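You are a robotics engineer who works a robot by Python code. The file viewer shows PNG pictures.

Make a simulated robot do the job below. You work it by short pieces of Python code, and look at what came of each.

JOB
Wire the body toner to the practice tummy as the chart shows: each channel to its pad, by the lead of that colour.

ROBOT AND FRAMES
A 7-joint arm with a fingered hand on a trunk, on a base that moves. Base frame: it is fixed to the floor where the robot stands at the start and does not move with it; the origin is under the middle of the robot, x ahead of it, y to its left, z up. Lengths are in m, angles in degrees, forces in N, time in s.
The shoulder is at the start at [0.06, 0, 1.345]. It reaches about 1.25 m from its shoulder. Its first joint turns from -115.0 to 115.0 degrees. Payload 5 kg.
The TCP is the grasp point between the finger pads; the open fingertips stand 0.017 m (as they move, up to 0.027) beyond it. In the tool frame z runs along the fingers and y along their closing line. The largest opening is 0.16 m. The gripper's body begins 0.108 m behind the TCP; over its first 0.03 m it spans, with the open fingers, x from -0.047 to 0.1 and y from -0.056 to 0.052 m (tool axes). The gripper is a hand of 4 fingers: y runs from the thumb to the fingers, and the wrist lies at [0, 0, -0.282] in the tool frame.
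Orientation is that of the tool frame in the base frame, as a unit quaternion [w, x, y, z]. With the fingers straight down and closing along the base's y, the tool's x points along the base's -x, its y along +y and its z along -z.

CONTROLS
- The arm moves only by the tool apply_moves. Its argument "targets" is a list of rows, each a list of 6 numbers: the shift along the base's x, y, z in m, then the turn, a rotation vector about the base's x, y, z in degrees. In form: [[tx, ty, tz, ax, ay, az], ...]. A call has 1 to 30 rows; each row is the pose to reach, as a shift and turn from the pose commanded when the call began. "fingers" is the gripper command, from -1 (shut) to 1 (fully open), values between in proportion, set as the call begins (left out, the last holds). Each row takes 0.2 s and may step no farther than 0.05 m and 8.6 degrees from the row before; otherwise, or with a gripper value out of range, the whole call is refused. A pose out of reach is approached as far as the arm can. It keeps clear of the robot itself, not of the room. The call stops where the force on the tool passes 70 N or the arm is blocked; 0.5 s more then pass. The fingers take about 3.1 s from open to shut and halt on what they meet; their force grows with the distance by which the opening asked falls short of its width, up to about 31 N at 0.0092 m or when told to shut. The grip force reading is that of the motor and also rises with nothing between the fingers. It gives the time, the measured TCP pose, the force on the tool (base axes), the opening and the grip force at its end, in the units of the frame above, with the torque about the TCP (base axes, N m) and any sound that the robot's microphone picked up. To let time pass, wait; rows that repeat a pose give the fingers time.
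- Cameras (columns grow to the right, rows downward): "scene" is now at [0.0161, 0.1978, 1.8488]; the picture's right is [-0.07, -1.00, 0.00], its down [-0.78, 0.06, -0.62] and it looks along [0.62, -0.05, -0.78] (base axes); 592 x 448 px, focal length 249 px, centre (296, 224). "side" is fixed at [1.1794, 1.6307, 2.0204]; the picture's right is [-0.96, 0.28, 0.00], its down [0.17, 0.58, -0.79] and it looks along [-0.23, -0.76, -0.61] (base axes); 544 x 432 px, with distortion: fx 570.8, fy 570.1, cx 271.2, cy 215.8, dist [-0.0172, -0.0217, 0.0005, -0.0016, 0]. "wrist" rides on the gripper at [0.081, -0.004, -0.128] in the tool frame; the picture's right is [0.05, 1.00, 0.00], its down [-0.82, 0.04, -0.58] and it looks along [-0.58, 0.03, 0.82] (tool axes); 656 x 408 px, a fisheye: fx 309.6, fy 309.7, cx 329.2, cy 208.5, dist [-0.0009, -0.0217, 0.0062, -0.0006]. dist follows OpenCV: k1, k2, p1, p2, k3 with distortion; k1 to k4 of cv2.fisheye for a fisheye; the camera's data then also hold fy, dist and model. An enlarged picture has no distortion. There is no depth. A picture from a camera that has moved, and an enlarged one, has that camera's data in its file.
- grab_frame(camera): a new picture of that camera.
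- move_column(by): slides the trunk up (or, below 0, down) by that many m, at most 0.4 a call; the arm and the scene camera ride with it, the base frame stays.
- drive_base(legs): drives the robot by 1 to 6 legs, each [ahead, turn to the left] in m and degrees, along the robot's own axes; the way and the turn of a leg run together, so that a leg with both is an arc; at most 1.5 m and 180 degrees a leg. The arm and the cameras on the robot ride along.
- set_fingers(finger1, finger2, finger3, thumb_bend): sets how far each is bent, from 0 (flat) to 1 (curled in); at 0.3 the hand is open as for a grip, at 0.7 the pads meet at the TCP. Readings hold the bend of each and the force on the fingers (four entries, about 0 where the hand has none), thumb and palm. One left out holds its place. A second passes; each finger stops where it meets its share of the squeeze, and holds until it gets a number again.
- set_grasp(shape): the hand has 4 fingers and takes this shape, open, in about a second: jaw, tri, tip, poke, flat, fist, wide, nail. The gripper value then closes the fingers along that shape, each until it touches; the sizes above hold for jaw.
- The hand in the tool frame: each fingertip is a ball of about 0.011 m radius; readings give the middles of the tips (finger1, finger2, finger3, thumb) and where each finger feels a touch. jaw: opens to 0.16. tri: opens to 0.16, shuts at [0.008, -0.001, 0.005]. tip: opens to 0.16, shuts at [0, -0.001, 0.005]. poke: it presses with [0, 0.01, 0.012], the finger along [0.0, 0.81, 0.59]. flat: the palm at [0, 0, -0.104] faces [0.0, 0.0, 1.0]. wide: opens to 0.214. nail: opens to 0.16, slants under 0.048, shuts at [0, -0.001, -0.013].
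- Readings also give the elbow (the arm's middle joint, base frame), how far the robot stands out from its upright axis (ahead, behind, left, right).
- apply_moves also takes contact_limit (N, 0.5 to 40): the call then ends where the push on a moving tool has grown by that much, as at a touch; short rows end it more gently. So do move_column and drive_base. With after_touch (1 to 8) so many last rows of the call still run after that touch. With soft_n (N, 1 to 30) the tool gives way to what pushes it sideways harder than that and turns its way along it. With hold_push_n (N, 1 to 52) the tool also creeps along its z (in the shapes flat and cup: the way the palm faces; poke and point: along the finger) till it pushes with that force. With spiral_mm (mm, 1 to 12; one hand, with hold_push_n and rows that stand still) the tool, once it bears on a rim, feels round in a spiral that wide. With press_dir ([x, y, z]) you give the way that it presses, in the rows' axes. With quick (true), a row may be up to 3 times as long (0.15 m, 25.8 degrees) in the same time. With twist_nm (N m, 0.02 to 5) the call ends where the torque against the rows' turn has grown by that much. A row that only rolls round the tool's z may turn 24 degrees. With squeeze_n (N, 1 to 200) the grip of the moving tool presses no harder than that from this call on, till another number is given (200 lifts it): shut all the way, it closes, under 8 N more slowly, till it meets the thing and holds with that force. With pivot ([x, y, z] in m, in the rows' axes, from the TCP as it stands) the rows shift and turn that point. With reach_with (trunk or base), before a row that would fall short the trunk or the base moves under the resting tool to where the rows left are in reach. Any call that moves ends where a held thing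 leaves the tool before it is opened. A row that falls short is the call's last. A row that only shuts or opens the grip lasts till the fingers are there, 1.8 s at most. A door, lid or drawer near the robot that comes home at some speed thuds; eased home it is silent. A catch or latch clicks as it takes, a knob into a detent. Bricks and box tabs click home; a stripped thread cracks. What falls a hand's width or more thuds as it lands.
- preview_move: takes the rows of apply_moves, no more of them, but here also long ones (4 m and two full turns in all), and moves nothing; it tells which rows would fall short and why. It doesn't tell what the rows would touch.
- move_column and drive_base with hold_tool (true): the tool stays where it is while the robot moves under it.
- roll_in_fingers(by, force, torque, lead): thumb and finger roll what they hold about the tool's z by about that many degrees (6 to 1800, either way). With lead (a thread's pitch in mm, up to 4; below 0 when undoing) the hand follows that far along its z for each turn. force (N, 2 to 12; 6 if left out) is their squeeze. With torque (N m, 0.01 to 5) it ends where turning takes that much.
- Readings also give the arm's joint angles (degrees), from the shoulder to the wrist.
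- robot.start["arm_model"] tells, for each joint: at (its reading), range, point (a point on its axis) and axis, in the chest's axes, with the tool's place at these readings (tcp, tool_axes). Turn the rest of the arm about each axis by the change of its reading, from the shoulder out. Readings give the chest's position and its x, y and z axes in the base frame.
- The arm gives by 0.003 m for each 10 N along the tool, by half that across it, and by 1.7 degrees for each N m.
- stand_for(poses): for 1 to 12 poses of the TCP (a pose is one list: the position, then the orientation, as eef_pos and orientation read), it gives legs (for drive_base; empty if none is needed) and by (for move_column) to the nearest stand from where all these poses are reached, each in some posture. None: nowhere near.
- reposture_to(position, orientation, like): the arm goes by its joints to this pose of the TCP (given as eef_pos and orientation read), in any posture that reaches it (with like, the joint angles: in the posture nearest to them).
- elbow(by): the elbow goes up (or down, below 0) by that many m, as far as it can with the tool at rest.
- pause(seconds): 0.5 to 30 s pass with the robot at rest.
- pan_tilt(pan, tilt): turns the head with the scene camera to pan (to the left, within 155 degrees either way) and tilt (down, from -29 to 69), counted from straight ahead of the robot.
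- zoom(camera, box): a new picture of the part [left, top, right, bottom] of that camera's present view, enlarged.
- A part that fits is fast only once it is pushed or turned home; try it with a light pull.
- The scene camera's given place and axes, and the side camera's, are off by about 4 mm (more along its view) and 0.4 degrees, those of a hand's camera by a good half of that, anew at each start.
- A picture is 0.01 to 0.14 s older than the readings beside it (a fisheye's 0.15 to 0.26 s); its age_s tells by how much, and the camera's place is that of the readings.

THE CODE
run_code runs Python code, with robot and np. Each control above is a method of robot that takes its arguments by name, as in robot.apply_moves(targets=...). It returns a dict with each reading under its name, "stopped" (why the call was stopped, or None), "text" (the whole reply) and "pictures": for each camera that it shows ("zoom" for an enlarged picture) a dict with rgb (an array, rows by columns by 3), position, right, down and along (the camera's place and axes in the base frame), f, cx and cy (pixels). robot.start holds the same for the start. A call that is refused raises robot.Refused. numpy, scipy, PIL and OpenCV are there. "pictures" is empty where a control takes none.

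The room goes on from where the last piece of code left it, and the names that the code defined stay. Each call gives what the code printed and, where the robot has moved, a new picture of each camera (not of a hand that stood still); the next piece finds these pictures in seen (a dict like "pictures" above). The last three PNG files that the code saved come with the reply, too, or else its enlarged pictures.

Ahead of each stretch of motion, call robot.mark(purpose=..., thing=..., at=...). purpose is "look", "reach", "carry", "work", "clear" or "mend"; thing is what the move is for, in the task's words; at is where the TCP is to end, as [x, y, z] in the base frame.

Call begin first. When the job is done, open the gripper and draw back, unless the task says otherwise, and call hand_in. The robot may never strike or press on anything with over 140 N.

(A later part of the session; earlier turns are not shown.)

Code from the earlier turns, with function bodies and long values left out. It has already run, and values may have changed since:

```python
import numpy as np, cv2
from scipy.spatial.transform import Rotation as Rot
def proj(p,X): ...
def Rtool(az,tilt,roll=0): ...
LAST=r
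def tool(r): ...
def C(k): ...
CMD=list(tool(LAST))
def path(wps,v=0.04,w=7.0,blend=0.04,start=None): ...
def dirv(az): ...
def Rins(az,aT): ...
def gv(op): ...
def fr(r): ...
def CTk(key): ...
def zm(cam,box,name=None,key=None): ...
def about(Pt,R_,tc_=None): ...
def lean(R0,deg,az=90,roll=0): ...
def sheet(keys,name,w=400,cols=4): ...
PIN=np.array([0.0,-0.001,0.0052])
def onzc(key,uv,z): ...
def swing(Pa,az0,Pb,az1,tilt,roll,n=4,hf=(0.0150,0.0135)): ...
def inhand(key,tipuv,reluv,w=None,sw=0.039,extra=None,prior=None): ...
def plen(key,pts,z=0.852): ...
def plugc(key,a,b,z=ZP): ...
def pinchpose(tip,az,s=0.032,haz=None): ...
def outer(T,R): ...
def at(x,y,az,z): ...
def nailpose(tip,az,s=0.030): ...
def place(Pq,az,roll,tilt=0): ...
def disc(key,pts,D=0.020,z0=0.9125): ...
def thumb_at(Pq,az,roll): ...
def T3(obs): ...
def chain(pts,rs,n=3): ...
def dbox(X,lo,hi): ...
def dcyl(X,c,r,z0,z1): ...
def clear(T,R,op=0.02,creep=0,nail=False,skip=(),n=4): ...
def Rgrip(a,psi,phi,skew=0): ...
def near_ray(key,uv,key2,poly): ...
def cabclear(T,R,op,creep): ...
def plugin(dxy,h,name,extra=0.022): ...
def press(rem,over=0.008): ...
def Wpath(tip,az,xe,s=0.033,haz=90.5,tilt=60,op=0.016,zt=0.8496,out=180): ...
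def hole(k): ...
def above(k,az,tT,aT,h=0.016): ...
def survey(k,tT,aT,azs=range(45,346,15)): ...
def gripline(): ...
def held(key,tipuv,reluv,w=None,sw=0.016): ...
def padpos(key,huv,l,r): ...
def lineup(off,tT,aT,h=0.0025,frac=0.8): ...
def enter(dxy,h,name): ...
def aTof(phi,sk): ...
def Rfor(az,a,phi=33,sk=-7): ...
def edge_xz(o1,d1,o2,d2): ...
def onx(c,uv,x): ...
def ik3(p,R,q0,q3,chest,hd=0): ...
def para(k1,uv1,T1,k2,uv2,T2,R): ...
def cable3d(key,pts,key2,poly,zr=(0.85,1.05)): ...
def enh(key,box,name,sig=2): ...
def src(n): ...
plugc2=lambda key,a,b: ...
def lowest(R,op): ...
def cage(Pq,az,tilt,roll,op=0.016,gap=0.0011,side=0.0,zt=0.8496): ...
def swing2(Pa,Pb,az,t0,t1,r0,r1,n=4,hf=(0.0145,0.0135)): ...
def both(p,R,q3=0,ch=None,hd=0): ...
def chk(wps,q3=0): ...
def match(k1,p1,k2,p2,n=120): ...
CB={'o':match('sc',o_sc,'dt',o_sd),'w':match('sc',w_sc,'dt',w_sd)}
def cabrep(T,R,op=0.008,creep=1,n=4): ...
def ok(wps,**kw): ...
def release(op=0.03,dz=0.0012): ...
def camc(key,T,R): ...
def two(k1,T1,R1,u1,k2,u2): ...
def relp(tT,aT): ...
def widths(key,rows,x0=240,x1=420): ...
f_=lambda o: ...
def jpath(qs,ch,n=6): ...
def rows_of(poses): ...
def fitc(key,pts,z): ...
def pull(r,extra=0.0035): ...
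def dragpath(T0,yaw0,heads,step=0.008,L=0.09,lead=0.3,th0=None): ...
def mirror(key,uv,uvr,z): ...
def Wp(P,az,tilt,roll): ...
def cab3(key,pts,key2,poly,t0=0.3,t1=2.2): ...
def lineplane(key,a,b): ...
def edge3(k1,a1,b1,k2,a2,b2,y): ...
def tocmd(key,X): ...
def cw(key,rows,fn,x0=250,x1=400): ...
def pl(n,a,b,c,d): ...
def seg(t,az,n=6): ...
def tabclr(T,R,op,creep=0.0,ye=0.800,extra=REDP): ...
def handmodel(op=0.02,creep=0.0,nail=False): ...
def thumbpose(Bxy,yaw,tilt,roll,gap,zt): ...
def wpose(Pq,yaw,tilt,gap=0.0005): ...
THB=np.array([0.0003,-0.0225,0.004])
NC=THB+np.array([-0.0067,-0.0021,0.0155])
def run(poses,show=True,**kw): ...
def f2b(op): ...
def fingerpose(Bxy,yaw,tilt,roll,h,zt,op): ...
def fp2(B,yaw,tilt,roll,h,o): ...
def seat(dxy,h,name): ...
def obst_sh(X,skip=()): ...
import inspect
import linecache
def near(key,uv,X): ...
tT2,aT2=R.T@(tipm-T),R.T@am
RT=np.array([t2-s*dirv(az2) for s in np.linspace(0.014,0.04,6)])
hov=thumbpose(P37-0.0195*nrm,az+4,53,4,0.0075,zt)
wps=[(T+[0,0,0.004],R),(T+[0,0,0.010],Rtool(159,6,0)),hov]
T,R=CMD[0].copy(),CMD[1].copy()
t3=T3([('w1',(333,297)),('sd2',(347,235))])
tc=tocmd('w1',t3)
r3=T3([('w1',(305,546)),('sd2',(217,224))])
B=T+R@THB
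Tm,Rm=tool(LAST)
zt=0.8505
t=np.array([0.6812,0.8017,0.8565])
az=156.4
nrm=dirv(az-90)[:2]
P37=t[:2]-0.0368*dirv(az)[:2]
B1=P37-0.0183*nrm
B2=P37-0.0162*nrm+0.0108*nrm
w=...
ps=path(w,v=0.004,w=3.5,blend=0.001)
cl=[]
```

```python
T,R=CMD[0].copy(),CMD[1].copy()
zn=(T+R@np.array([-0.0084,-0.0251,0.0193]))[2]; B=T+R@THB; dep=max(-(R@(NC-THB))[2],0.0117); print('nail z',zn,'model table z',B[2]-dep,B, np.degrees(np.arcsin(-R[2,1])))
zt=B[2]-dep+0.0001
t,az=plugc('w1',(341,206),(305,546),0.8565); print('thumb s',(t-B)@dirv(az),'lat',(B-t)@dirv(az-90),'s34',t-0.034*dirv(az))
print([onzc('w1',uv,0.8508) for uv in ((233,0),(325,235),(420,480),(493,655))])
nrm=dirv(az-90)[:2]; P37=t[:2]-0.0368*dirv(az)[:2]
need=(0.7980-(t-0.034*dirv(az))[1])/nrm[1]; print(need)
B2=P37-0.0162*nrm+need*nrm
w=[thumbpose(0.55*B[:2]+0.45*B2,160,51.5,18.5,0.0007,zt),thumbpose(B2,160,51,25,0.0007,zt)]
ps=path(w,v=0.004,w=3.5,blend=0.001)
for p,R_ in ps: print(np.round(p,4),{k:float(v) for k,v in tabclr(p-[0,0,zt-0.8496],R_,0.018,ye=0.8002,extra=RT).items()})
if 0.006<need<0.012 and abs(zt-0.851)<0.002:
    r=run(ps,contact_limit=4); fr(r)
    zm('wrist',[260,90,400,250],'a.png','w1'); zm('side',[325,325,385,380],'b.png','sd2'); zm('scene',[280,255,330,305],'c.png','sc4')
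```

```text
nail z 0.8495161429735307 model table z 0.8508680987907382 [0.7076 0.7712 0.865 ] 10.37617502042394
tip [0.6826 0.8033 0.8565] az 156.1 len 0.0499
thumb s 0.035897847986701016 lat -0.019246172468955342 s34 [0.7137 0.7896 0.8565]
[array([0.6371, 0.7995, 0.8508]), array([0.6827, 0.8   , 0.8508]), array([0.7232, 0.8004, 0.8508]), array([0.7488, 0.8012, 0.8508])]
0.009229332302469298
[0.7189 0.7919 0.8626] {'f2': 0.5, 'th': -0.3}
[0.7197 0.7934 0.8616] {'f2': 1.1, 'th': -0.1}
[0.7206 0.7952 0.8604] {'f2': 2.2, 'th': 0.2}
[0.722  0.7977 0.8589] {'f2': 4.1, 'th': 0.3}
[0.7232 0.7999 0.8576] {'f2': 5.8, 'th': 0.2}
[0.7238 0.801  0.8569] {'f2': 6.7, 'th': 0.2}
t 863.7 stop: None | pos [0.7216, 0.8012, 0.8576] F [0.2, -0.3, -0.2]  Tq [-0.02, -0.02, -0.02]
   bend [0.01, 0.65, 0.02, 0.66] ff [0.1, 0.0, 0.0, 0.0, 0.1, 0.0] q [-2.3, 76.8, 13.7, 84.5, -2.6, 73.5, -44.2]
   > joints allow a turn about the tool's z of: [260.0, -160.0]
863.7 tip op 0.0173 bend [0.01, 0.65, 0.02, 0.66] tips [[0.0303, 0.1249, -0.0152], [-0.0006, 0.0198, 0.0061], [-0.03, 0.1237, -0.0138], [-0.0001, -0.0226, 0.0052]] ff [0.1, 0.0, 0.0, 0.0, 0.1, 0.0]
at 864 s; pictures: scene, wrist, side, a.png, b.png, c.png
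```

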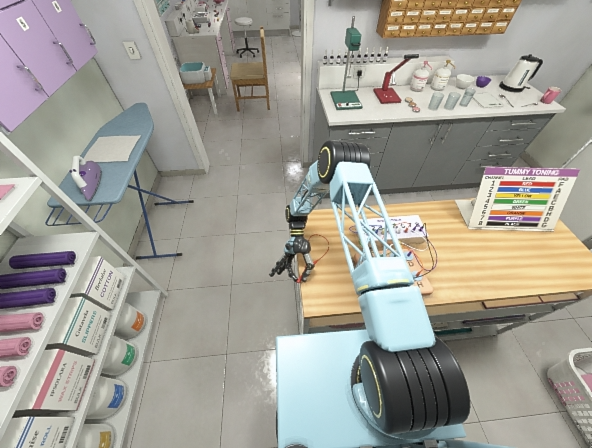

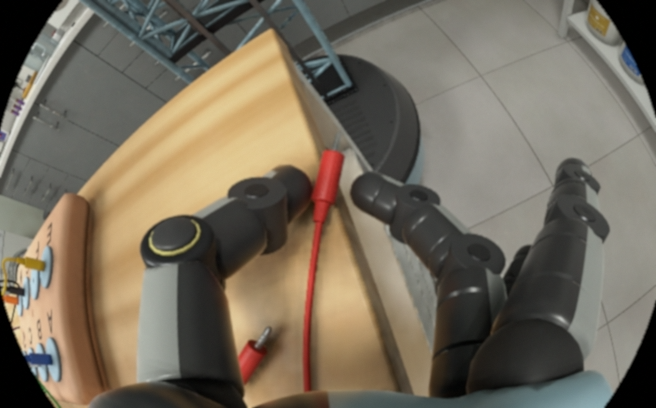

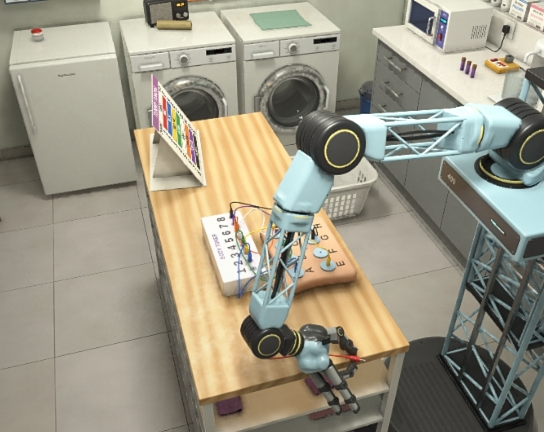

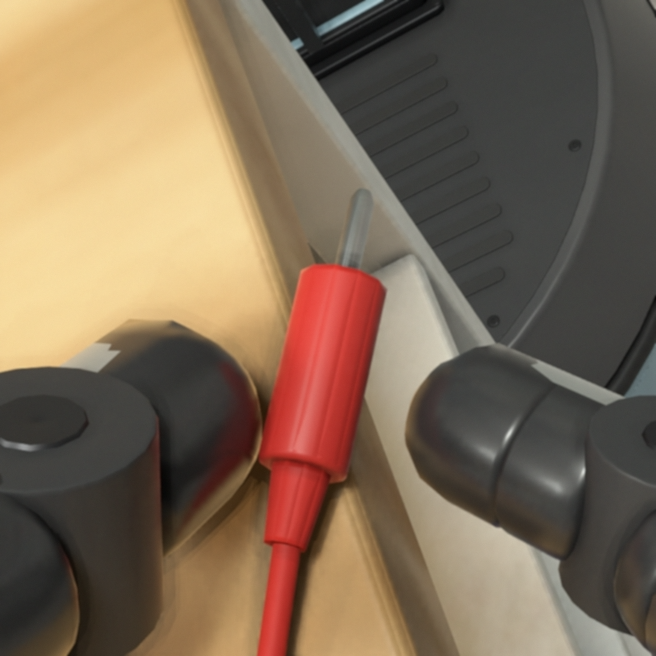

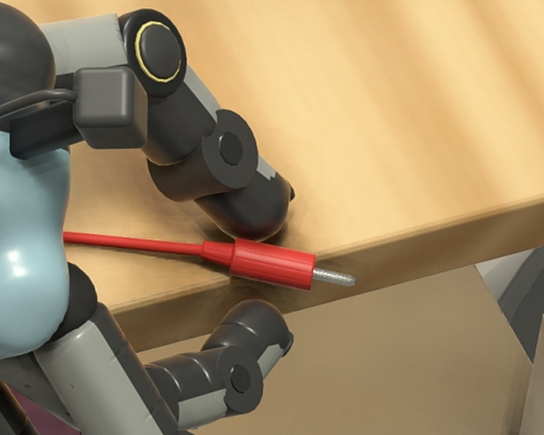

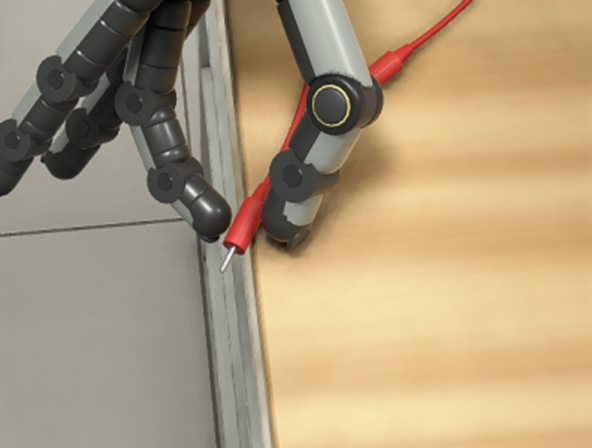

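```python
T,R=CMD[0].copy(),CMD[1].copy()
t3=T3([('w1',(363,189)),('sd2',(355,283))]); r3=T3([('w1',(286,546)),('sd2',(202,250))]); tc,rc=tocmd('w1',t3),tocmd('w1',r3); print(tc,rc,np.linalg.norm(tc-rc))
t4=tocmd('w1',T3([('w1',(363,189)),('sc4',(222,271))])); print(t4)
cw('w1',[300,340,380,420,450],lambda L:L[:,0]/(L.sum(1)+1),240,400)
for z in (0.855,0.8565,0.858): t,az=plugc('w1',(363,189),(286,546),z)
t,az=plugc('w1',(363,189),(286,546),0.8568); B=T+R@THB
print('thumb s',(t-B)@dirv(az),'lat',(B-t)@dirv(az-90),'s34',t-0.034*dirv(az),B)
relp(R.T@(t-T),R.T@dirv(az))
print([onzc('w1',uv,0.8508) for uv in ((180,0),(275,310),(350,500),(410,655))])
for yaw in (148,150,152,154):
    R2=Rtool(yaw,51,25); T2=B-R2@THB; print(yaw,{k:float(v) for k,v in tabclr(T2-[0,0,zt-0.8496],R2,0.011,0.1,ye=0.8002,extra=RT).items()}); relp(R2.T@(t-T2),R2.T@dirv(az))
```

```text
[0.6896 0.8179 0.857 ] [0. 0.]
[0.7327 0.7934 0.8593] [0.0002 0.0002]
[0.6918 0.8161 0.8572] [0.7349 0.7916 0.8593] 0.04960115270262884
[0.6894 0.8168 0.8566] [0.001 0.001]
[0.6916 0.815  0.8568]
300 294.9 382.9 88.0
340 285.6 373.9 88.3
380 275.9 365.9 90.0
420 262.5 356.7 94.2
450 259.4 350.3 91.0
tip [0.6903 0.8157 0.855 ] az 149.4 len 0.0502
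tip [0.6913 0.816  0.8565] az 149.4 len 0.0496
tip [0.6924 0.8162 0.858 ] az 149.4 len 0.0491
tip [0.6915 0.816  0.8568] az 149.4 len 0.0495
thumb s 0.036106803958818524 lat -0.018074258644600664 s34 [0.7208 0.7987 0.8568] [0.7134 0.7821 0.8643]
phi 43.5 skew 9.6 s 31.9 y -1.5 n 2.0
[array([0.6386, 0.7983, 0.8508]), array([0.6984, 0.7973, 0.8508]), array([0.7295, 0.799 , 0.8508]), array([0.7516, 0.8   , 0.8508])]
148 {'f2': 0.8, 'th': -1.3, 'f3': 0.5}
phi 38.4 skew -1.2 s 35.8 y -1.9 n 1.8
150 {'f2': 1.4, 'th': -1.3, 'f3': 3.1}
phi 39.3 skew 0.6 s 35.2 y -1.9 n 1.8
152 {'f2': 1.9, 'th': -1.3, 'f3': 6.3}
phi 40.1 skew 2.4 s 34.5 y -1.9 n 1.8
154 {'f2': 2.4, 'th': -1.3, 'f3': 9.8}
phi 41.0 skew 4.2 s 33.8 y -1.8 n 1.8
at 864 s; pictures: none, as the robot has not moved
```

```python
def predw(key,tT_,aT_,ss=(0.016,0.019,0.025,0.031,0.036)):
    c=CTk(key); out=[]
    for s in ss:
        X=tT_-s*aT_; v=X-c['position']; y=np.cross(aT_,v); y/=np.linalg.norm(y)
        out.append((int(proj(c,X)[0][1]),round(float(np.linalg.norm(proj(c,X+0.00592*y)[0]-proj(c,X-0.00592*y)[0])),1)))
    print(out)
predw('w3',tT2,aT2) if False else None
predw('w1',tT2,aT2)
predw('w1',R.T@(t-T),R.T@dirv(az))
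widths('w1',[300,340,380,450],240,400)
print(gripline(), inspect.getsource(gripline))
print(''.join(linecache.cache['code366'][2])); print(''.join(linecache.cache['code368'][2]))
```

```text
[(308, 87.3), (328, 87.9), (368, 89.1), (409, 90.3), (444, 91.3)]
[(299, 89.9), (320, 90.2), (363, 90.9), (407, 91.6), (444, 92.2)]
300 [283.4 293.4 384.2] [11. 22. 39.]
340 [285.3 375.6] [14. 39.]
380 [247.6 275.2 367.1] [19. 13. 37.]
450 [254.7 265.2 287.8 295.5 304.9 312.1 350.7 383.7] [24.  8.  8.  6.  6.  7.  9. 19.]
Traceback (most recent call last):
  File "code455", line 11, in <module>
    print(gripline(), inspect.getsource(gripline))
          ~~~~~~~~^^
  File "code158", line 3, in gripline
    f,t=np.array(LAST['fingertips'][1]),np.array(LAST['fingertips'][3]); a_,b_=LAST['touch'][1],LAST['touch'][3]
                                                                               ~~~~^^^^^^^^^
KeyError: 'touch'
at 864 s; pictures: none, as the robot has not moved
```

```python
R2=Rtool(151,51,25); T2=B+0.0010*dirv(az)+[0,0,0.0004]-0.0004*dirv(az-90)-R2@THB
print({k:float(v) for k,v in tabclr(T2-[0,0,zt-0.8496],R2,0.011,ye=0.8).items()}); relp(R2.T@(t-T2),R2.T@dirv(az))
Bm=B+0.0004*dirv(az)+[0,0,0.0002]-0.0003*dirv(az-90)
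rows_=[(Bm-Rtool(157,51,25)@THB,Rtool(157,51,25)),(Bm-Rtool(153.5,51,25)@THB,Rtool(153.5,51,25)),(T2,R2),(T2,R2)]
r=run(rows_,show=False,contact_limit=3.5); print(r['stopped'],r['finger forces'])
zm('wrist',[260,90,400,250],'b.png','w2')
if not r['stopped']:
    r=run([(T2,R2)]*3,fingers=gv(0.003),squeeze_n=22); fr(r)
    zm('wrist',[260,90,400,250],'a.png','w1'); zm('side',[325,325,385,380],'c.png','sd2')
```

```text
{'f2': 2.0, 'th': -0.9, 'f3': 5.3}
phi 39.7 skew 1.5 s 33.8 y -1.4 n 1.6
None [0.0, 0.0, 0.0, 0.0, 0.0, 0.1]
t 866.9 stop: None | pos [0.7242, 0.7997, 0.8582] F [-1.1, -1.7, 5.0] [-0.6, -1.1, 3.46] Tq [-0.11, 0.13, 0.02]
   bend [0.21, 0.7, 0.21, 0.68] ff [0.0, 17.9, 0.1, 0.0, 23.0, 0.0] q [1.2, 76.5, 14.1, 85.9, 1.8, 71.6, -42.0]
   > touch: [-, [0.0002, 0.0054, 0.0038], -, [-0.001, -0.0086, 0.0076]]
   > joints allow a turn about the tool's z of: [260.0, -170.0]
866.9 tip op 0.007 bend [0.21, 0.7, 0.21, 0.68] tips [[0.0299, 0.1015, 0.0024], [0.0, 0.0118, 0.0051], [-0.0297, 0.1, 0.0022], [-0.0002, -0.0161, 0.0045]] ff [0.0, 17.9, 0.1, 0.0, 23.0, 0.0]
at 867 s; pictures: scene, wrist, side, b.png, a.png, c.png
```

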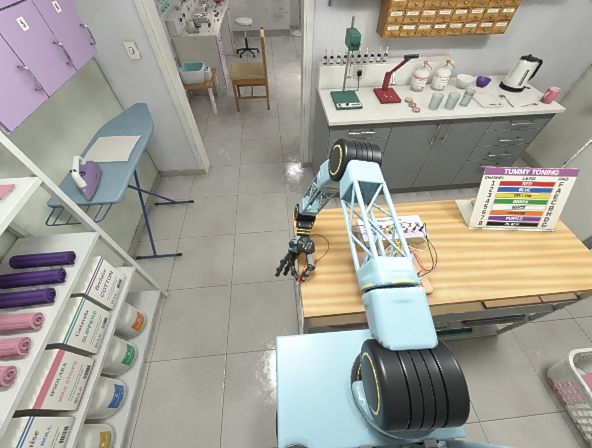

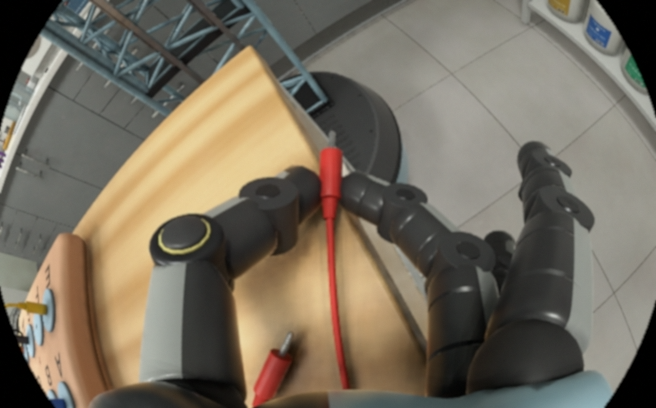

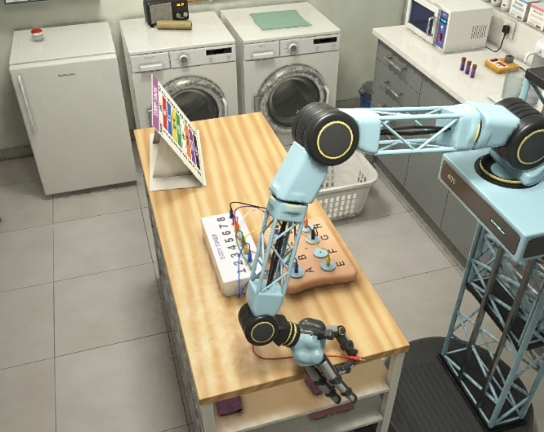

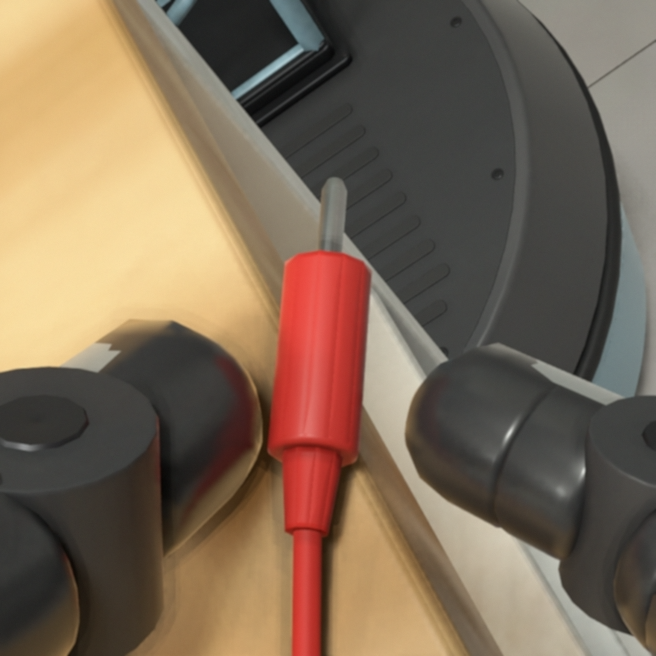

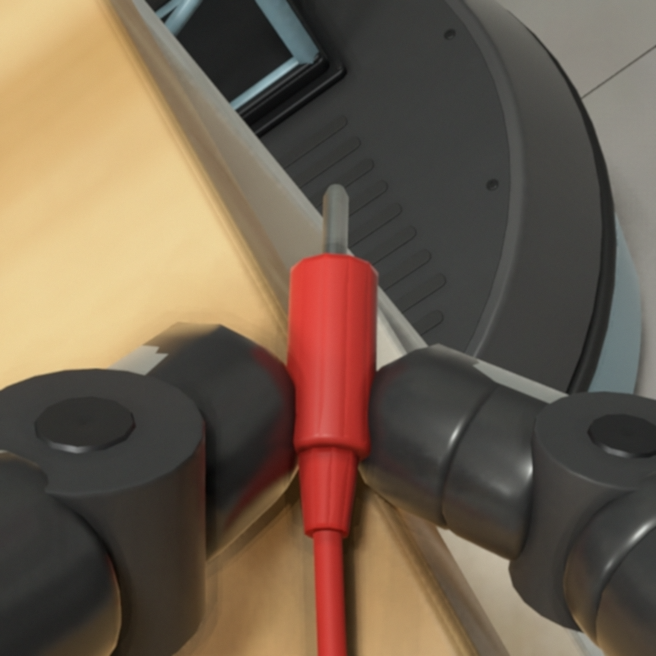

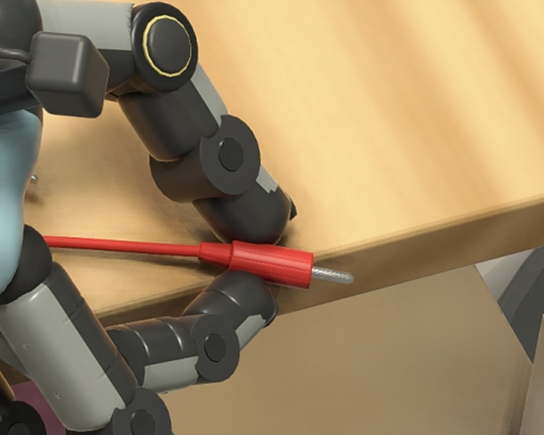

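```python
T,R=CMD[0].copy(),CMD[1].copy()
robot.mark(purpose='carry',thing='red plug to pad F',at=[0.67,0.434,0.95])
r=run([(T+np.array(d),R) for d in ([0,0.0005,0.003],[0,0.001,0.012],[0.002,0,0.028],[0.006,-0.004,0.05])],fingers=-1,squeeze_n=22); fr(r)
zm('wrist',[260,90,400,250],'a.png','w1'); zm('side',[260,205,360,300],'b.png','sd1'); zm('scene',[350,225,440,305],'c.png','sc3')
```

```text
t 868.2 stop: None | pos [0.7298, 0.7951, 0.9062] F [-0.1, 0.5, -0.6]  Tq [-0.04, 0.0, -0.01]
   bend [0.25, 0.69, 0.27, 0.68] ff [0.0, 9.0, 0.0, 0.0, 9.2, 0.1] q [2.2, 71.5, 14.7, 89.2, 2.1, 73.0, -41.7]
   > touch: [-, [0.0012, 0.0058, 0.005], -, [0.001, -0.0058, 0.0037]]
   > joints allow a turn about the tool's z of: [260.0, -170.0]
868.2 tip op 0.007 bend [0.25, 0.69, 0.27, 0.68] tips [[0.0303, 0.0969, 0.0039], [-0.0008, 0.0139, 0.0058], [-0.0294, 0.0942, 0.0045], [-0.0002, -0.0161, 0.0045]] ff [0.0, 9.0, 0.0, 0.0, 9.2, 0.1]
at 868 s; pictures: scene, wrist, side, a.png, b.png, c.png
```

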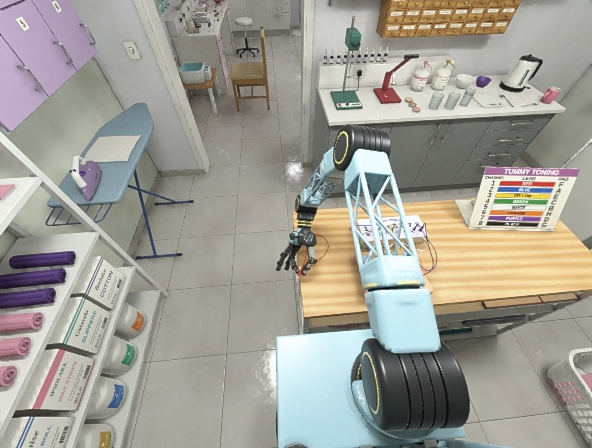

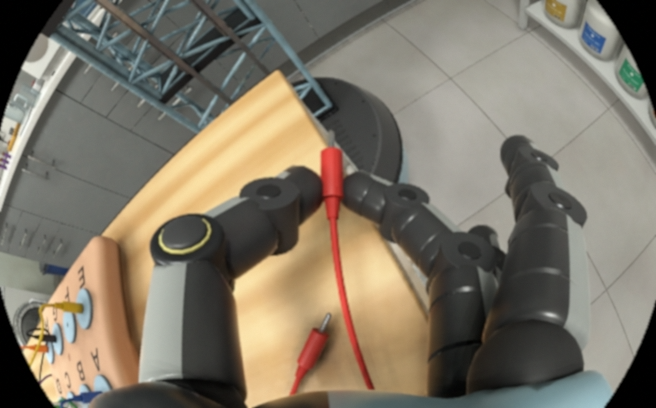

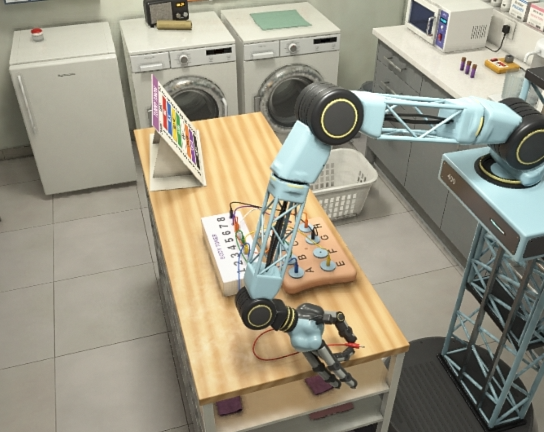

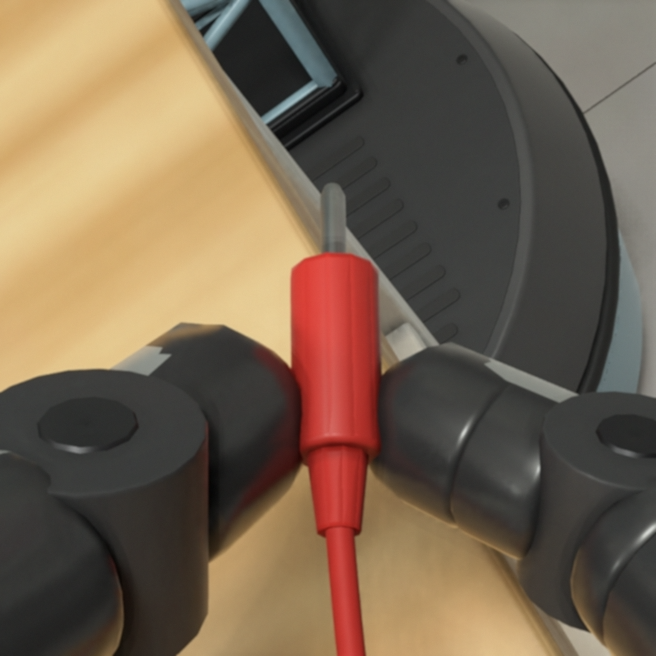

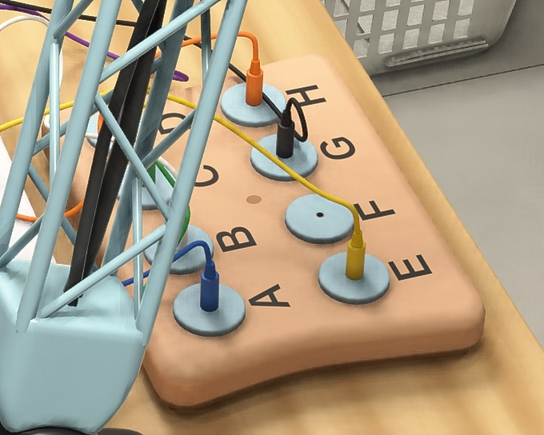

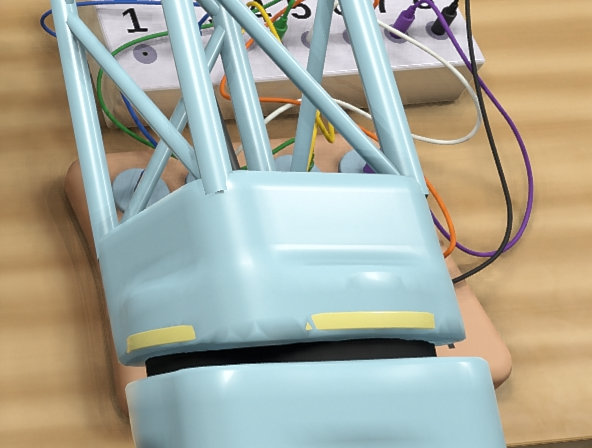

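```python
tT,aT=held('w1',(334,183),(340,531),w=87,sw=0.017)
print(np.round(proj(C('sd1'),CB['y'][::10])).astype(int).tolist()); print(np.round(CB['y'][::10],3)); print(CB.keys())
ch=LAST['chest position']
for az_ in (225,235,245,255,265,275):
    p,R_=above('F',az_,tT,aT,-0.014); print(az_,[c for c in clear(p,R_,0.008,creep=1,n=8) if not(c[1] in ('th','f2') and c[2] in('pads','tummy'))][:3],cabrep(p,R_,n=2),both(p,R_,0))
for az_ in (170,180,188,200):
    R_=Rfor(az_,np.array([0,0,-1.]),34,-5); p=np.array([0.55,0.41,0.575]); print(az_,both(p,R_,0),np.linalg.norm(p-0.282*R_[:,2]-np.array(ch)-[0.06,0,0]))
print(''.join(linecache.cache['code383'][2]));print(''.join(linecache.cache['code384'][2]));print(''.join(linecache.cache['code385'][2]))
```

```text
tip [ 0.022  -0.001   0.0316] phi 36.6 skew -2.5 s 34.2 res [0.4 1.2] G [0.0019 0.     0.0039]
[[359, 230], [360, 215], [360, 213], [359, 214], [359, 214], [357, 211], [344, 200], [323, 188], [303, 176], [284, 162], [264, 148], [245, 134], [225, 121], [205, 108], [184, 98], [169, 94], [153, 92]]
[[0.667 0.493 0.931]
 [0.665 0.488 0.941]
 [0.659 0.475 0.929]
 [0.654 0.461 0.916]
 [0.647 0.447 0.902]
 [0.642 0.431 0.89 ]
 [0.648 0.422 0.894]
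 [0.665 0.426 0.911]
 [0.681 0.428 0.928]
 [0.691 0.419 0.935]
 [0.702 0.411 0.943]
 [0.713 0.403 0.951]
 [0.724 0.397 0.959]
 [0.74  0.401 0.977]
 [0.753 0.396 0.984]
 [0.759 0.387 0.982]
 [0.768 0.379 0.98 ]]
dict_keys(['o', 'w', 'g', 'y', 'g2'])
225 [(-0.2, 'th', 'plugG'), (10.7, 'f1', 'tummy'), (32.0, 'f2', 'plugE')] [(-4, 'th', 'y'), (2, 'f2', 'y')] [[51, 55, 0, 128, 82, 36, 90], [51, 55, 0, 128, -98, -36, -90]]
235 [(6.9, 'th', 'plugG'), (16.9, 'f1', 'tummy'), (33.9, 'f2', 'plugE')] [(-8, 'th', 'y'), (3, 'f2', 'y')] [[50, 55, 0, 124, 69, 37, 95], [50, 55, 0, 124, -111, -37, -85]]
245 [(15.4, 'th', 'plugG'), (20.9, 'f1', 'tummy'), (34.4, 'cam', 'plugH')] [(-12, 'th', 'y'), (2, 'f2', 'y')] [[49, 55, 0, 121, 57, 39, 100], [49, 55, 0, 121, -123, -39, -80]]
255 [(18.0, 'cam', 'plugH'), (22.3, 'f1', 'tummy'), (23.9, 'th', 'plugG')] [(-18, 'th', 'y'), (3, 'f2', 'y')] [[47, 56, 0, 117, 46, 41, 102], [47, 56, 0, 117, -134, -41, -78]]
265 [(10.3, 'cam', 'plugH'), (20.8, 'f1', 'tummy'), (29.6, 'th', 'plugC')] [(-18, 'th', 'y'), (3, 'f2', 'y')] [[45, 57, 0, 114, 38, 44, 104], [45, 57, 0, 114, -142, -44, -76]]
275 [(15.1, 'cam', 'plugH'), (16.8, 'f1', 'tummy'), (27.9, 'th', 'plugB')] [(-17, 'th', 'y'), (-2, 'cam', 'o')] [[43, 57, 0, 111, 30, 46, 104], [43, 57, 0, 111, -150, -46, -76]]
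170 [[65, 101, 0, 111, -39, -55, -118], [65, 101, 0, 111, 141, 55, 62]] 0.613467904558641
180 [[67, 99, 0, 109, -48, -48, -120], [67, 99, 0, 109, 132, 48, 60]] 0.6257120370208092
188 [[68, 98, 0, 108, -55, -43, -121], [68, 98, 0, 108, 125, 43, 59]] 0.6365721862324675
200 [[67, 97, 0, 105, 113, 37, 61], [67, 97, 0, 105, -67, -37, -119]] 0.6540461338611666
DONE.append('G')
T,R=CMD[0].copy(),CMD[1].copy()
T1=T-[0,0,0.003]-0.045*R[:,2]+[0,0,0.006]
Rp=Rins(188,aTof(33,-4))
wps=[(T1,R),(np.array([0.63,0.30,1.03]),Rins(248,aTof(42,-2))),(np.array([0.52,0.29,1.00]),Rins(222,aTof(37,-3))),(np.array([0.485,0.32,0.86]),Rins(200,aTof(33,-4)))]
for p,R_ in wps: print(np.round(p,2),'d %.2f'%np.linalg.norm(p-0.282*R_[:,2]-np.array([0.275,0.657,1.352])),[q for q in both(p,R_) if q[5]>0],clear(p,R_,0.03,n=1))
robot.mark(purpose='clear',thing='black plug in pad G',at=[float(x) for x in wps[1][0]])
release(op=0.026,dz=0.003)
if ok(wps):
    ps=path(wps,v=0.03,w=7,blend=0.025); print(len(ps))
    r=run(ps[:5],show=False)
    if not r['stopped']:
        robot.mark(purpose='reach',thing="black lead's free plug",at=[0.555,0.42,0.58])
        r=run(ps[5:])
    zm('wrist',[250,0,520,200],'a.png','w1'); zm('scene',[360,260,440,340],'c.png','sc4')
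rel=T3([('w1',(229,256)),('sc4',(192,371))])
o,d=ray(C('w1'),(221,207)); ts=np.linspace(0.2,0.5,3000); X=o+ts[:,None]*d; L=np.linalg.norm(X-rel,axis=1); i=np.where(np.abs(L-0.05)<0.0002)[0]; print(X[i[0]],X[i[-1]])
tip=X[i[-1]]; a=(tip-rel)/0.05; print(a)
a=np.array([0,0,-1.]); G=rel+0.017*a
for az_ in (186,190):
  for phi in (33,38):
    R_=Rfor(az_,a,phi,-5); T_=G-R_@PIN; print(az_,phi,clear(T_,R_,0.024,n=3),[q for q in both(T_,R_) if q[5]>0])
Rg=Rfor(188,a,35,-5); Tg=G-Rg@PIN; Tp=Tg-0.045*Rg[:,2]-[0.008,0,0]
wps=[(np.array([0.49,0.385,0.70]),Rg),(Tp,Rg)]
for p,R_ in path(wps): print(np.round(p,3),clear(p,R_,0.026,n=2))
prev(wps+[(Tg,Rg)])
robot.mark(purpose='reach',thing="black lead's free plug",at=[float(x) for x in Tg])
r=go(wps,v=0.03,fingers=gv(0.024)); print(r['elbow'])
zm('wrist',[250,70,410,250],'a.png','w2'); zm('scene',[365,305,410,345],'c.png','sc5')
at 868 s; pictures: none, as the robot has not moved
```

```python
zm('side',[205,195,335,305],None,'sdo'); zm('scene',[350,210,440,290],None,'sco')
Y=cab3('sdo',[(503,228),(499,219),(480,211),(455,197),(430,178),(400,156),(370,135),(335,118),(300,115)],'sco',np.array([(188,368),(197,353),(220,344),(250,330),(275,308),(295,275),(308,240),(316,205),(321,180)],float),1.0,2.2)
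print(np.round(proj(C('sd1'),Y)).astype(int).tolist())
CB['y']=np.concatenate([np.linspace(Y[i],Y[i+1],10) for i in range(len(Y)-1)])
for az_ in (225,235,245,255,265,275,285):
    p,R_=above('F',az_,tT,aT,-0.014); print(az_,cabrep(p,R_,n=3))
zm('wrist',[20,250,140,400],'a.png','w2')
```

```text
(503, 228) [0.6699 0.4939 0.9432] e 0.1
(499, 219) [0.6722 0.4908 0.9499] e 0.1
(480, 211) [0.6797 0.4726 0.9444] e 0.2
(455, 197) [0.6899 0.4481 0.9404] e 0.2
(430, 178) [0.7021 0.4266 0.9445] e 0.3
(400, 156) [0.7198 0.4085 0.9556] e 0.2
(370, 135) [0.7395 0.3958 0.9705] e 0.1
(335, 118) [0.7635 0.3844 0.9835] e 0.2
(300, 115) [0.7868 0.3717 0.982 ] e 0.2
[[357, 218], [352, 208], [330, 199], [301, 182], [272, 160], [238, 135], [203, 111], [162, 91], [122, 88]]
225 [(12, 'th', 'y'), (24, 'f2', 'y'), (41, 'f3', 'y')]
235 [(7, 'th', 'y'), (26, 'f2', 'y'), (48, 'palm', 'o')]
245 [(2, 'th', 'y'), (27, 'f2', 'y'), (42, 'cam', 'o')]
255 [(-5, 'th', 'y'), (22, 'cam', 'o'), (29, 'f2', 'y')]
265 [(-14, 'th', 'y'), (6, 'cam', 'o'), (27, 'th', 'g')]
275 [(-19, 'th', 'y'), (-2, 'cam', 'o'), (21, 'th', 'w')]
285 [(-14, 'th', 'y'), (-5, 'cam', 'o'), (13, 'th', 'w')]
at 868 s; pictures: a.png
```

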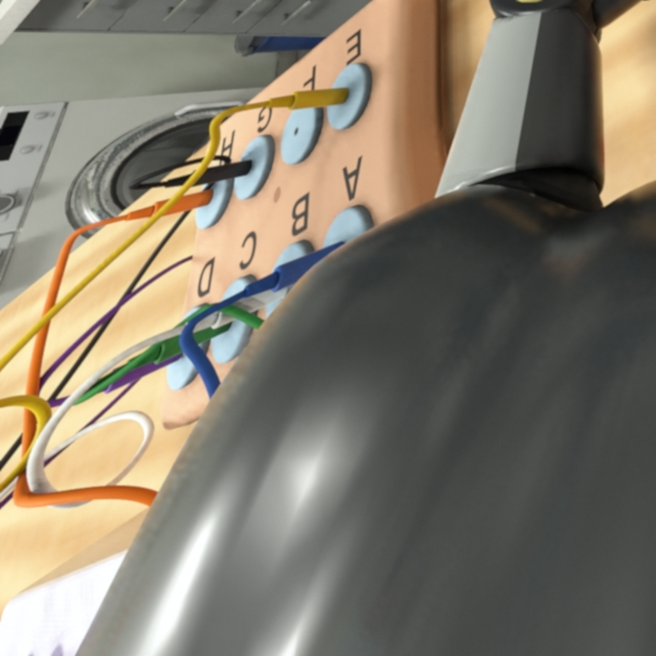

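```python
azF=241
for S_ in [(np.array([0.75,0.73,1.39]),Rtool(165,0,0)),(np.array([0.72,0.70,1.39]),Rtool(185,0,0))]:
    qa=[q for q in both(*S_,5) if q[5]>0][0]
    for PB in [(np.array([0.505,0.43,1.33]),Rins(azF,aT)),(np.array([0.51,0.43,1.33]),Rins(235,aTof(25,-3))),(np.array([0.505,0.43,1.25]),Rins(azF,aT))]:
        qb=[q for q in both(*PB,0) if q[5]<0][0]; print(qa,qb,'d %.2f'%np.linalg.norm(PB[0]-0.282*PB[1][:,2]-np.array(ch)-[0.06,0,0]))
        print('   ',[np.round(p,2).tolist() for p,R_ in jpath([qa,qb],ch,8)])
for az_ in (188,195,202):
    for y_ in (0.425,):
        R_=Rfor(az_,np.array([0,0,-1.]),35,-5); p=np.array([0.5625,y_,0.5647])-R_@PIN; print(az_,clear(p,R_,0.024,n=3),p-0.282*R_[:,2])
print(LAST['text'])
```

```text
[-4, 1, 5, 117, 0, 61, -66] [67, 2, 0, 134, -153, -74, -54] d 0.46
    [[0.83, 0.59, 1.4], [0.88, 0.47, 1.42], [0.89, 0.39, 1.45], [0.88, 0.36, 1.45], [0.84, 0.35, 1.42], [0.76, 0.36, 1.38], [0.65, 0.4, 1.34], [0.5, 0.44, 1.33]]
[-4, 1, 5, 117, 0, 61, -66] [62, -4, 0, 136, -157, -65, -40] d 0.44
    [[0.82, 0.59, 1.4], [0.87, 0.48, 1.43], [0.88, 0.4, 1.46], [0.88, 0.37, 1.47], [0.84, 0.36, 1.45], [0.76, 0.38, 1.4], [0.65, 0.4, 1.35], [0.51, 0.43, 1.33]]
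[-4, 1, 5, 117, 0, 61, -66] [67, 10, 0, 137, -151, -63, -60] d 0.43
    [[0.82, 0.59, 1.38], [0.86, 0.47, 1.39], [0.87, 0.38, 1.39], [0.86, 0.34, 1.38], [0.82, 0.33, 1.35], [0.75, 0.34, 1.3], [0.64, 0.38, 1.26], [0.51, 0.43, 1.25]]
[0, -3, 5, 122, 0, 61, -90] [67, 2, 0, 134, -153, -74, -54] d 0.46
    [[0.79, 0.56, 1.39], [0.83, 0.45, 1.42], [0.86, 0.38, 1.44], [0.86, 0.35, 1.45], [0.82, 0.34, 1.42], [0.75, 0.36, 1.38], [0.64, 0.4, 1.34], [0.5, 0.44, 1.33]]
[0, -3, 5, 122, 0, 61, -90] [62, -4, 0, 136, -157, -65, -40] d 0.44
    [[0.78, 0.56, 1.4], [0.82, 0.45, 1.43], [0.85, 0.39, 1.46], [0.85, 0.36, 1.46], [0.82, 0.36, 1.44], [0.75, 0.37, 1.4], [0.65, 0.4, 1.35], [0.51, 0.43, 1.33]]
[0, -3, 5, 122, 0, 61, -90] [67, 10, 0, 137, -151, -63, -60] d 0.43
    [[0.78, 0.56, 1.38], [0.82, 0.44, 1.39], [0.84, 0.37, 1.39], [0.83, 0.33, 1.38], [0.8, 0.32, 1.35], [0.73, 0.34, 1.3], [0.63, 0.38, 1.26], [0.51, 0.43, 1.25]]
188 [(14.1, 'th', 'shelf2'), (20.8, 'f2', 'shelf2'), (21.0, 'f3', 'shelf1')] [0.405  0.3731 0.7992]
195 [(14.1, 'th', 'shelf2'), (18.2, 'palm', 'shelf1'), (20.8, 'th', 'shelf1')] [0.4125 0.3543 0.7992]
202 [(11.1, 'palm', 'shelf1'), (14.1, 'th', 'shelf2'), (14.5, 'th', 'shelf1')] [0.4222 0.3365 0.7992]
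clock: 868.2
eef_pos: [0.7298, 0.7951, 0.9062]
orientation: [-0.455, 0.311, 0.831, -0.078]
wrist_force: [-0.1, 0.5, -0.6]
torque: [-0.04, 0.0, -0.01]
opening: 0.007
finger_force: 9.6
shape: tip
bend: [0.25, 0.69, 0.27, 0.68]
finger forces: [0.0, 9.0, 0.0, 0.0, 9.2, 0.1]
fingertips: [[0.0303, 0.0969, 0.0039], [-0.0008, 0.0139, 0.0058], [-0.0294, 0.0942, 0.0045], [-0.0002, -0.0161, 0.0045]]
touch: [-, [0.0012, 0.0058, 0.005], -, [0.001, -0.0058, 0.0037]]
joint angles: [2.2, 71.5, 14.7, 89.2, 2.1, 73.0, -41.7]
elbow: [0.7638, 0.6424, 1.4773]
joints allow a turn about the tool's z of: [260.0, -170.0]
trunk travel left (down, up): [-0.711, 0.279]
robot x, y, heading: [0.2135, 0.661, -0.4]
stands out: [0.794, 0.31, 0.35, 0.35]
chest position: [0.2169, 0.6577, 1.3565]
chest axes: [[1.0, -0.0097, -0.0002], [0.0097, 1.0, -0.0001], [0.0002, 0.0001, 1.0]]
head pan, tilt: [-4.3, 51.7]
at 868 s; pictures: none, as the robot has not moved
```

```python
wps=[(np.array([0.775,0.765,0.985]),Rtool(165,12,5)),(np.array([0.845,0.725,1.07]),Rtool(184,-36,0)),(np.array([0.835,0.70,1.22]),Rins(215,aTof(40,-3))),(np.array([0.775,0.68,1.35]),Rins(236,aTof(42,-3))),(np.array([0.60,0.56,1.38]),Rins(241,aTof(42,-3))),(np.array([0.515,0.44,1.33]),Rins(241,aTof(42,-3))),(np.array([0.515,0.425,1.13]),Rins(azF,aT)),(np.array([0.62,0.43,1.04]),Rins(azF,aT)),above('F',azF,tT,aT,0.05)]
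ps=path(wps,v=0.028,w=7,blend=0.035); print(len(ps))
for i,(p,R_) in enumerate(ps):
    if i%2==0 or i<20: print(i,np.round(p,2),'d %.3f'%np.linalg.norm(p-0.282*R_[:,2]-np.array(ch)-[0.06,0,0]),[q for q in both(p,R_,0) if q[5]<=0])
print(robot.preview_move(targets=rows_of(ps[:30]))['text'])
ok(wps,v=0.028,w=7,blend=0.035)
```

```text
55
0 [0.73 0.79 0.91] d 0.739 [[-8, 69, 0, 90, -165, -73, 127]]
1 [0.74 0.79 0.92] d 0.722 [[-9, 66, 0, 93, -167, -69, 125]]
2 [0.75 0.79 0.93] d 0.700 [[-10, 62, 0, 97, -169, -63, 123]]
3 [0.75 0.78 0.94] d 0.677 [[-10, 58, 0, 101, -171, -57, 121]]
4 [0.76 0.78 0.95] d 0.653 [[-11, 54, 0, 105, -173, -50, 119]]
5 [0.76 0.77 0.96] d 0.628 [[-11, 51, 0, 109, -174, -44, 118]]
6 [0.77 0.77 0.98] d 0.602 [[-11, 47, 0, 113, -176, -37, 117]]
7 [0.78 0.76 0.99] d 0.577 [[-12, 44, 0, 117, -179, -31, 116]]
8 [0.79 0.76 1.  ] d 0.551 [[-12, 41, 0, 121, 177, -24, 117]]
9 [0.8  0.75 1.01] d 0.527 [[-12, 39, 0, 124, 171, -16, 120]]
10 [0.8  0.75 1.02] d 0.502 [[-12, 37, 0, 128, 157, -9, 131]]
11 [0.81 0.74 1.03] d 0.479 [[-11, 35, 0, 131, 95, -4, -169]]
12 [0.82 0.74 1.04] d 0.456 []
13 [0.83 0.73 1.05] d 0.435 [[-10, 33, 0, 137, 13, -17, -94]]
14 [0.84 0.73 1.07] d 0.418 [[-8, 32, 0, 139, 5, -24, -91]]
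15 [0.84 0.72 1.09] d 0.407 [[-5, 30, 0, 141, -5, -26, -88]]
16 [0.84 0.72 1.11] d 0.402 [[-2, 27, 0, 141, -19, -26, -82]]
17 [0.84 0.71 1.14] d 0.404 [[1, 23, 0, 141, -37, -24, -72]]
18 [0.84 0.71 1.17] d 0.411 [[5, 20, 0, 140, -57, -24, -59]]
19 [0.84 0.7  1.2 ] d 0.422 [[8, 18, 0, 139, -76, -27, -48]]
20 [0.83 0.7  1.22] d 0.432 [[10, 15, 0, 137, -90, -30, -39]]
22 [0.81 0.69 1.27] d 0.447 [[14, 10, 0, 135, -109, -39, -30]]
24 [0.79 0.68 1.32] d 0.466 [[18, 6, 0, 133, -120, -48, -26]]
26 [0.75 0.66 1.35] d 0.468 [[22, 2, 0, 132, -126, -56, -26]]
28 [0.71 0.63 1.36] d 0.452 [[29, -1, 0, 135, -130, -61, -30]]
30 [0.66 0.6  1.37] d 0.441 [[36, -4, 0, 136, -134, -66, -33]]
32 [0.62 0.57 1.38] d 0.436 [[44, -5, 0, 137, -139, -72, -38]]
34 [0.58 0.53 1.37] d 0.437 [[52, -4, 0, 137, -143, -75, -44]]
36 [0.55 0.49 1.35] d 0.445 [[60, 0, 0, 136, -146, -76, -50]]
38 [0.52 0.45 1.33] d 0.455 [[65, 4, 0, 134, -149, -75, -55]]
40 [0.52 0.44 1.28] d 0.447 [[67, 9, 0, 135, -150, -70, -59]]
42 [0.52 0.43 1.23] d 0.433 [[67, 14, 0, 137, -149, -62, -62]]
44 [0.52 0.43 1.17] d 0.425 [[66, 20, 0, 138, -146, -54, -67]]
46 [0.53 0.43 1.12] d 0.428 [[65, 27, 0, 138, -142, -48, -70]]
48 [0.57 0.43 1.09] d 0.446 [[60, 33, 0, 135, -137, -45, -72]]
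50 [0.61 0.43 1.05] d 0.472 [[55, 38, 0, 132, -131, -43, -73]]
52 [0.65 0.43 1.01] d 0.501 [[51, 44, 0, 128, -126, -41, -75]]
54 [0.67 0.43 0.99] d 0.520 [[49, 47, 0, 125, -124, -40, -75]]
every row is in reach
fingertips at the last pose, as now bent (base frame): [[0.589, 0.648, 1.347], [0.674, 0.629, 1.362], [0.615, 0.685, 1.387], [0.7, 0.613, 1.362]]
every row is in reach
at 868 s; pictures: scene, wrist, side
```

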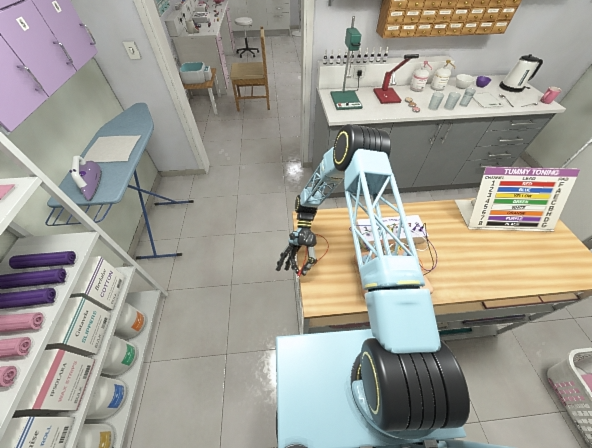

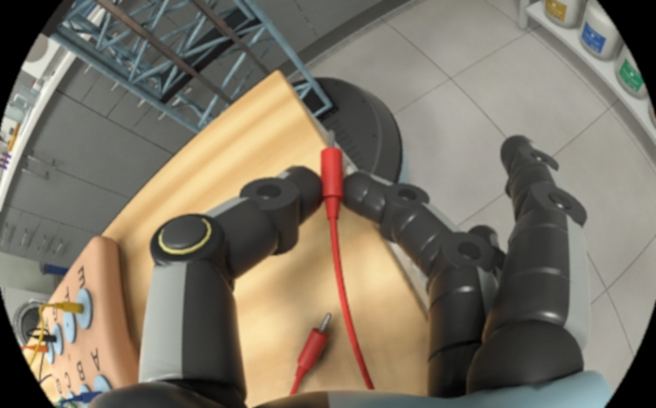

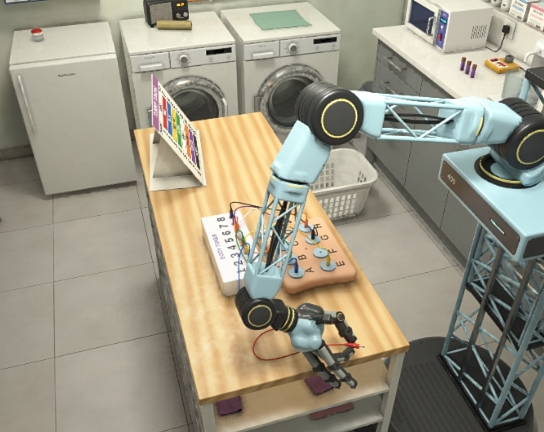

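```python
wps[0]=(wps[0][0],Rtool(169,12,5)); wps[1]=(wps[1][0],Rtool(190,-36,0))
ps=path(wps,v=0.028,w=7,blend=0.035); print(len(ps))
k=[i for i,(p,_) in enumerate(ps) if p[2]>1.345][0]+1; print(k,ps[k-1][0])
if robot.preview_move(targets=rows_of(ps[:30]))['text'].startswith('every') and ok(wps,v=0.028,w=7,blend=0.035):
    robot.mark(purpose='carry',thing='red plug to pad F',at=[float(x) for x in wps[-1][0]])
    r=run(ps[:k],fingers=-1,squeeze_n=24); fr(r)
    zm('wrist',[260,90,400,250],'a.png','w1')
```

```text
55
27 [0.757  0.6673 1.3511]
every row is in reach
t 874.2 stop: None | pos [0.7568, 0.6683, 1.3486] F [-0.1, 0.7, -0.6]  Tq [0.01, 0.02, 0.0]
   bend [0.28, 0.69, 0.28, 0.68] ff [0.0, 17.4, 0.0, 0.1, 17.5, 0.1] q [-2.4, 2.9, -24.2, 132.1, -124.9, -56.2, -27.2]
   > touch: [-, [0.0018, 0.0063, 0.0036], -, [0.0009, -0.0066, 0.0039]]
   > joints allow a turn about the tool's z of: [200.0, -140.0]
874.2 tip op 0.0068 bend [0.28, 0.69, 0.28, 0.68] tips [[0.0298, 0.0934, 0.0049], [0.0, 0.0127, 0.0057], [-0.03, 0.0934, 0.0051], [0.0002, -0.0149, 0.0045]] ff [0.0, 17.4, 0.0, 0.1, 17.5, 0.1]
at 875 s; pictures: scene, wrist, side, a.png
```

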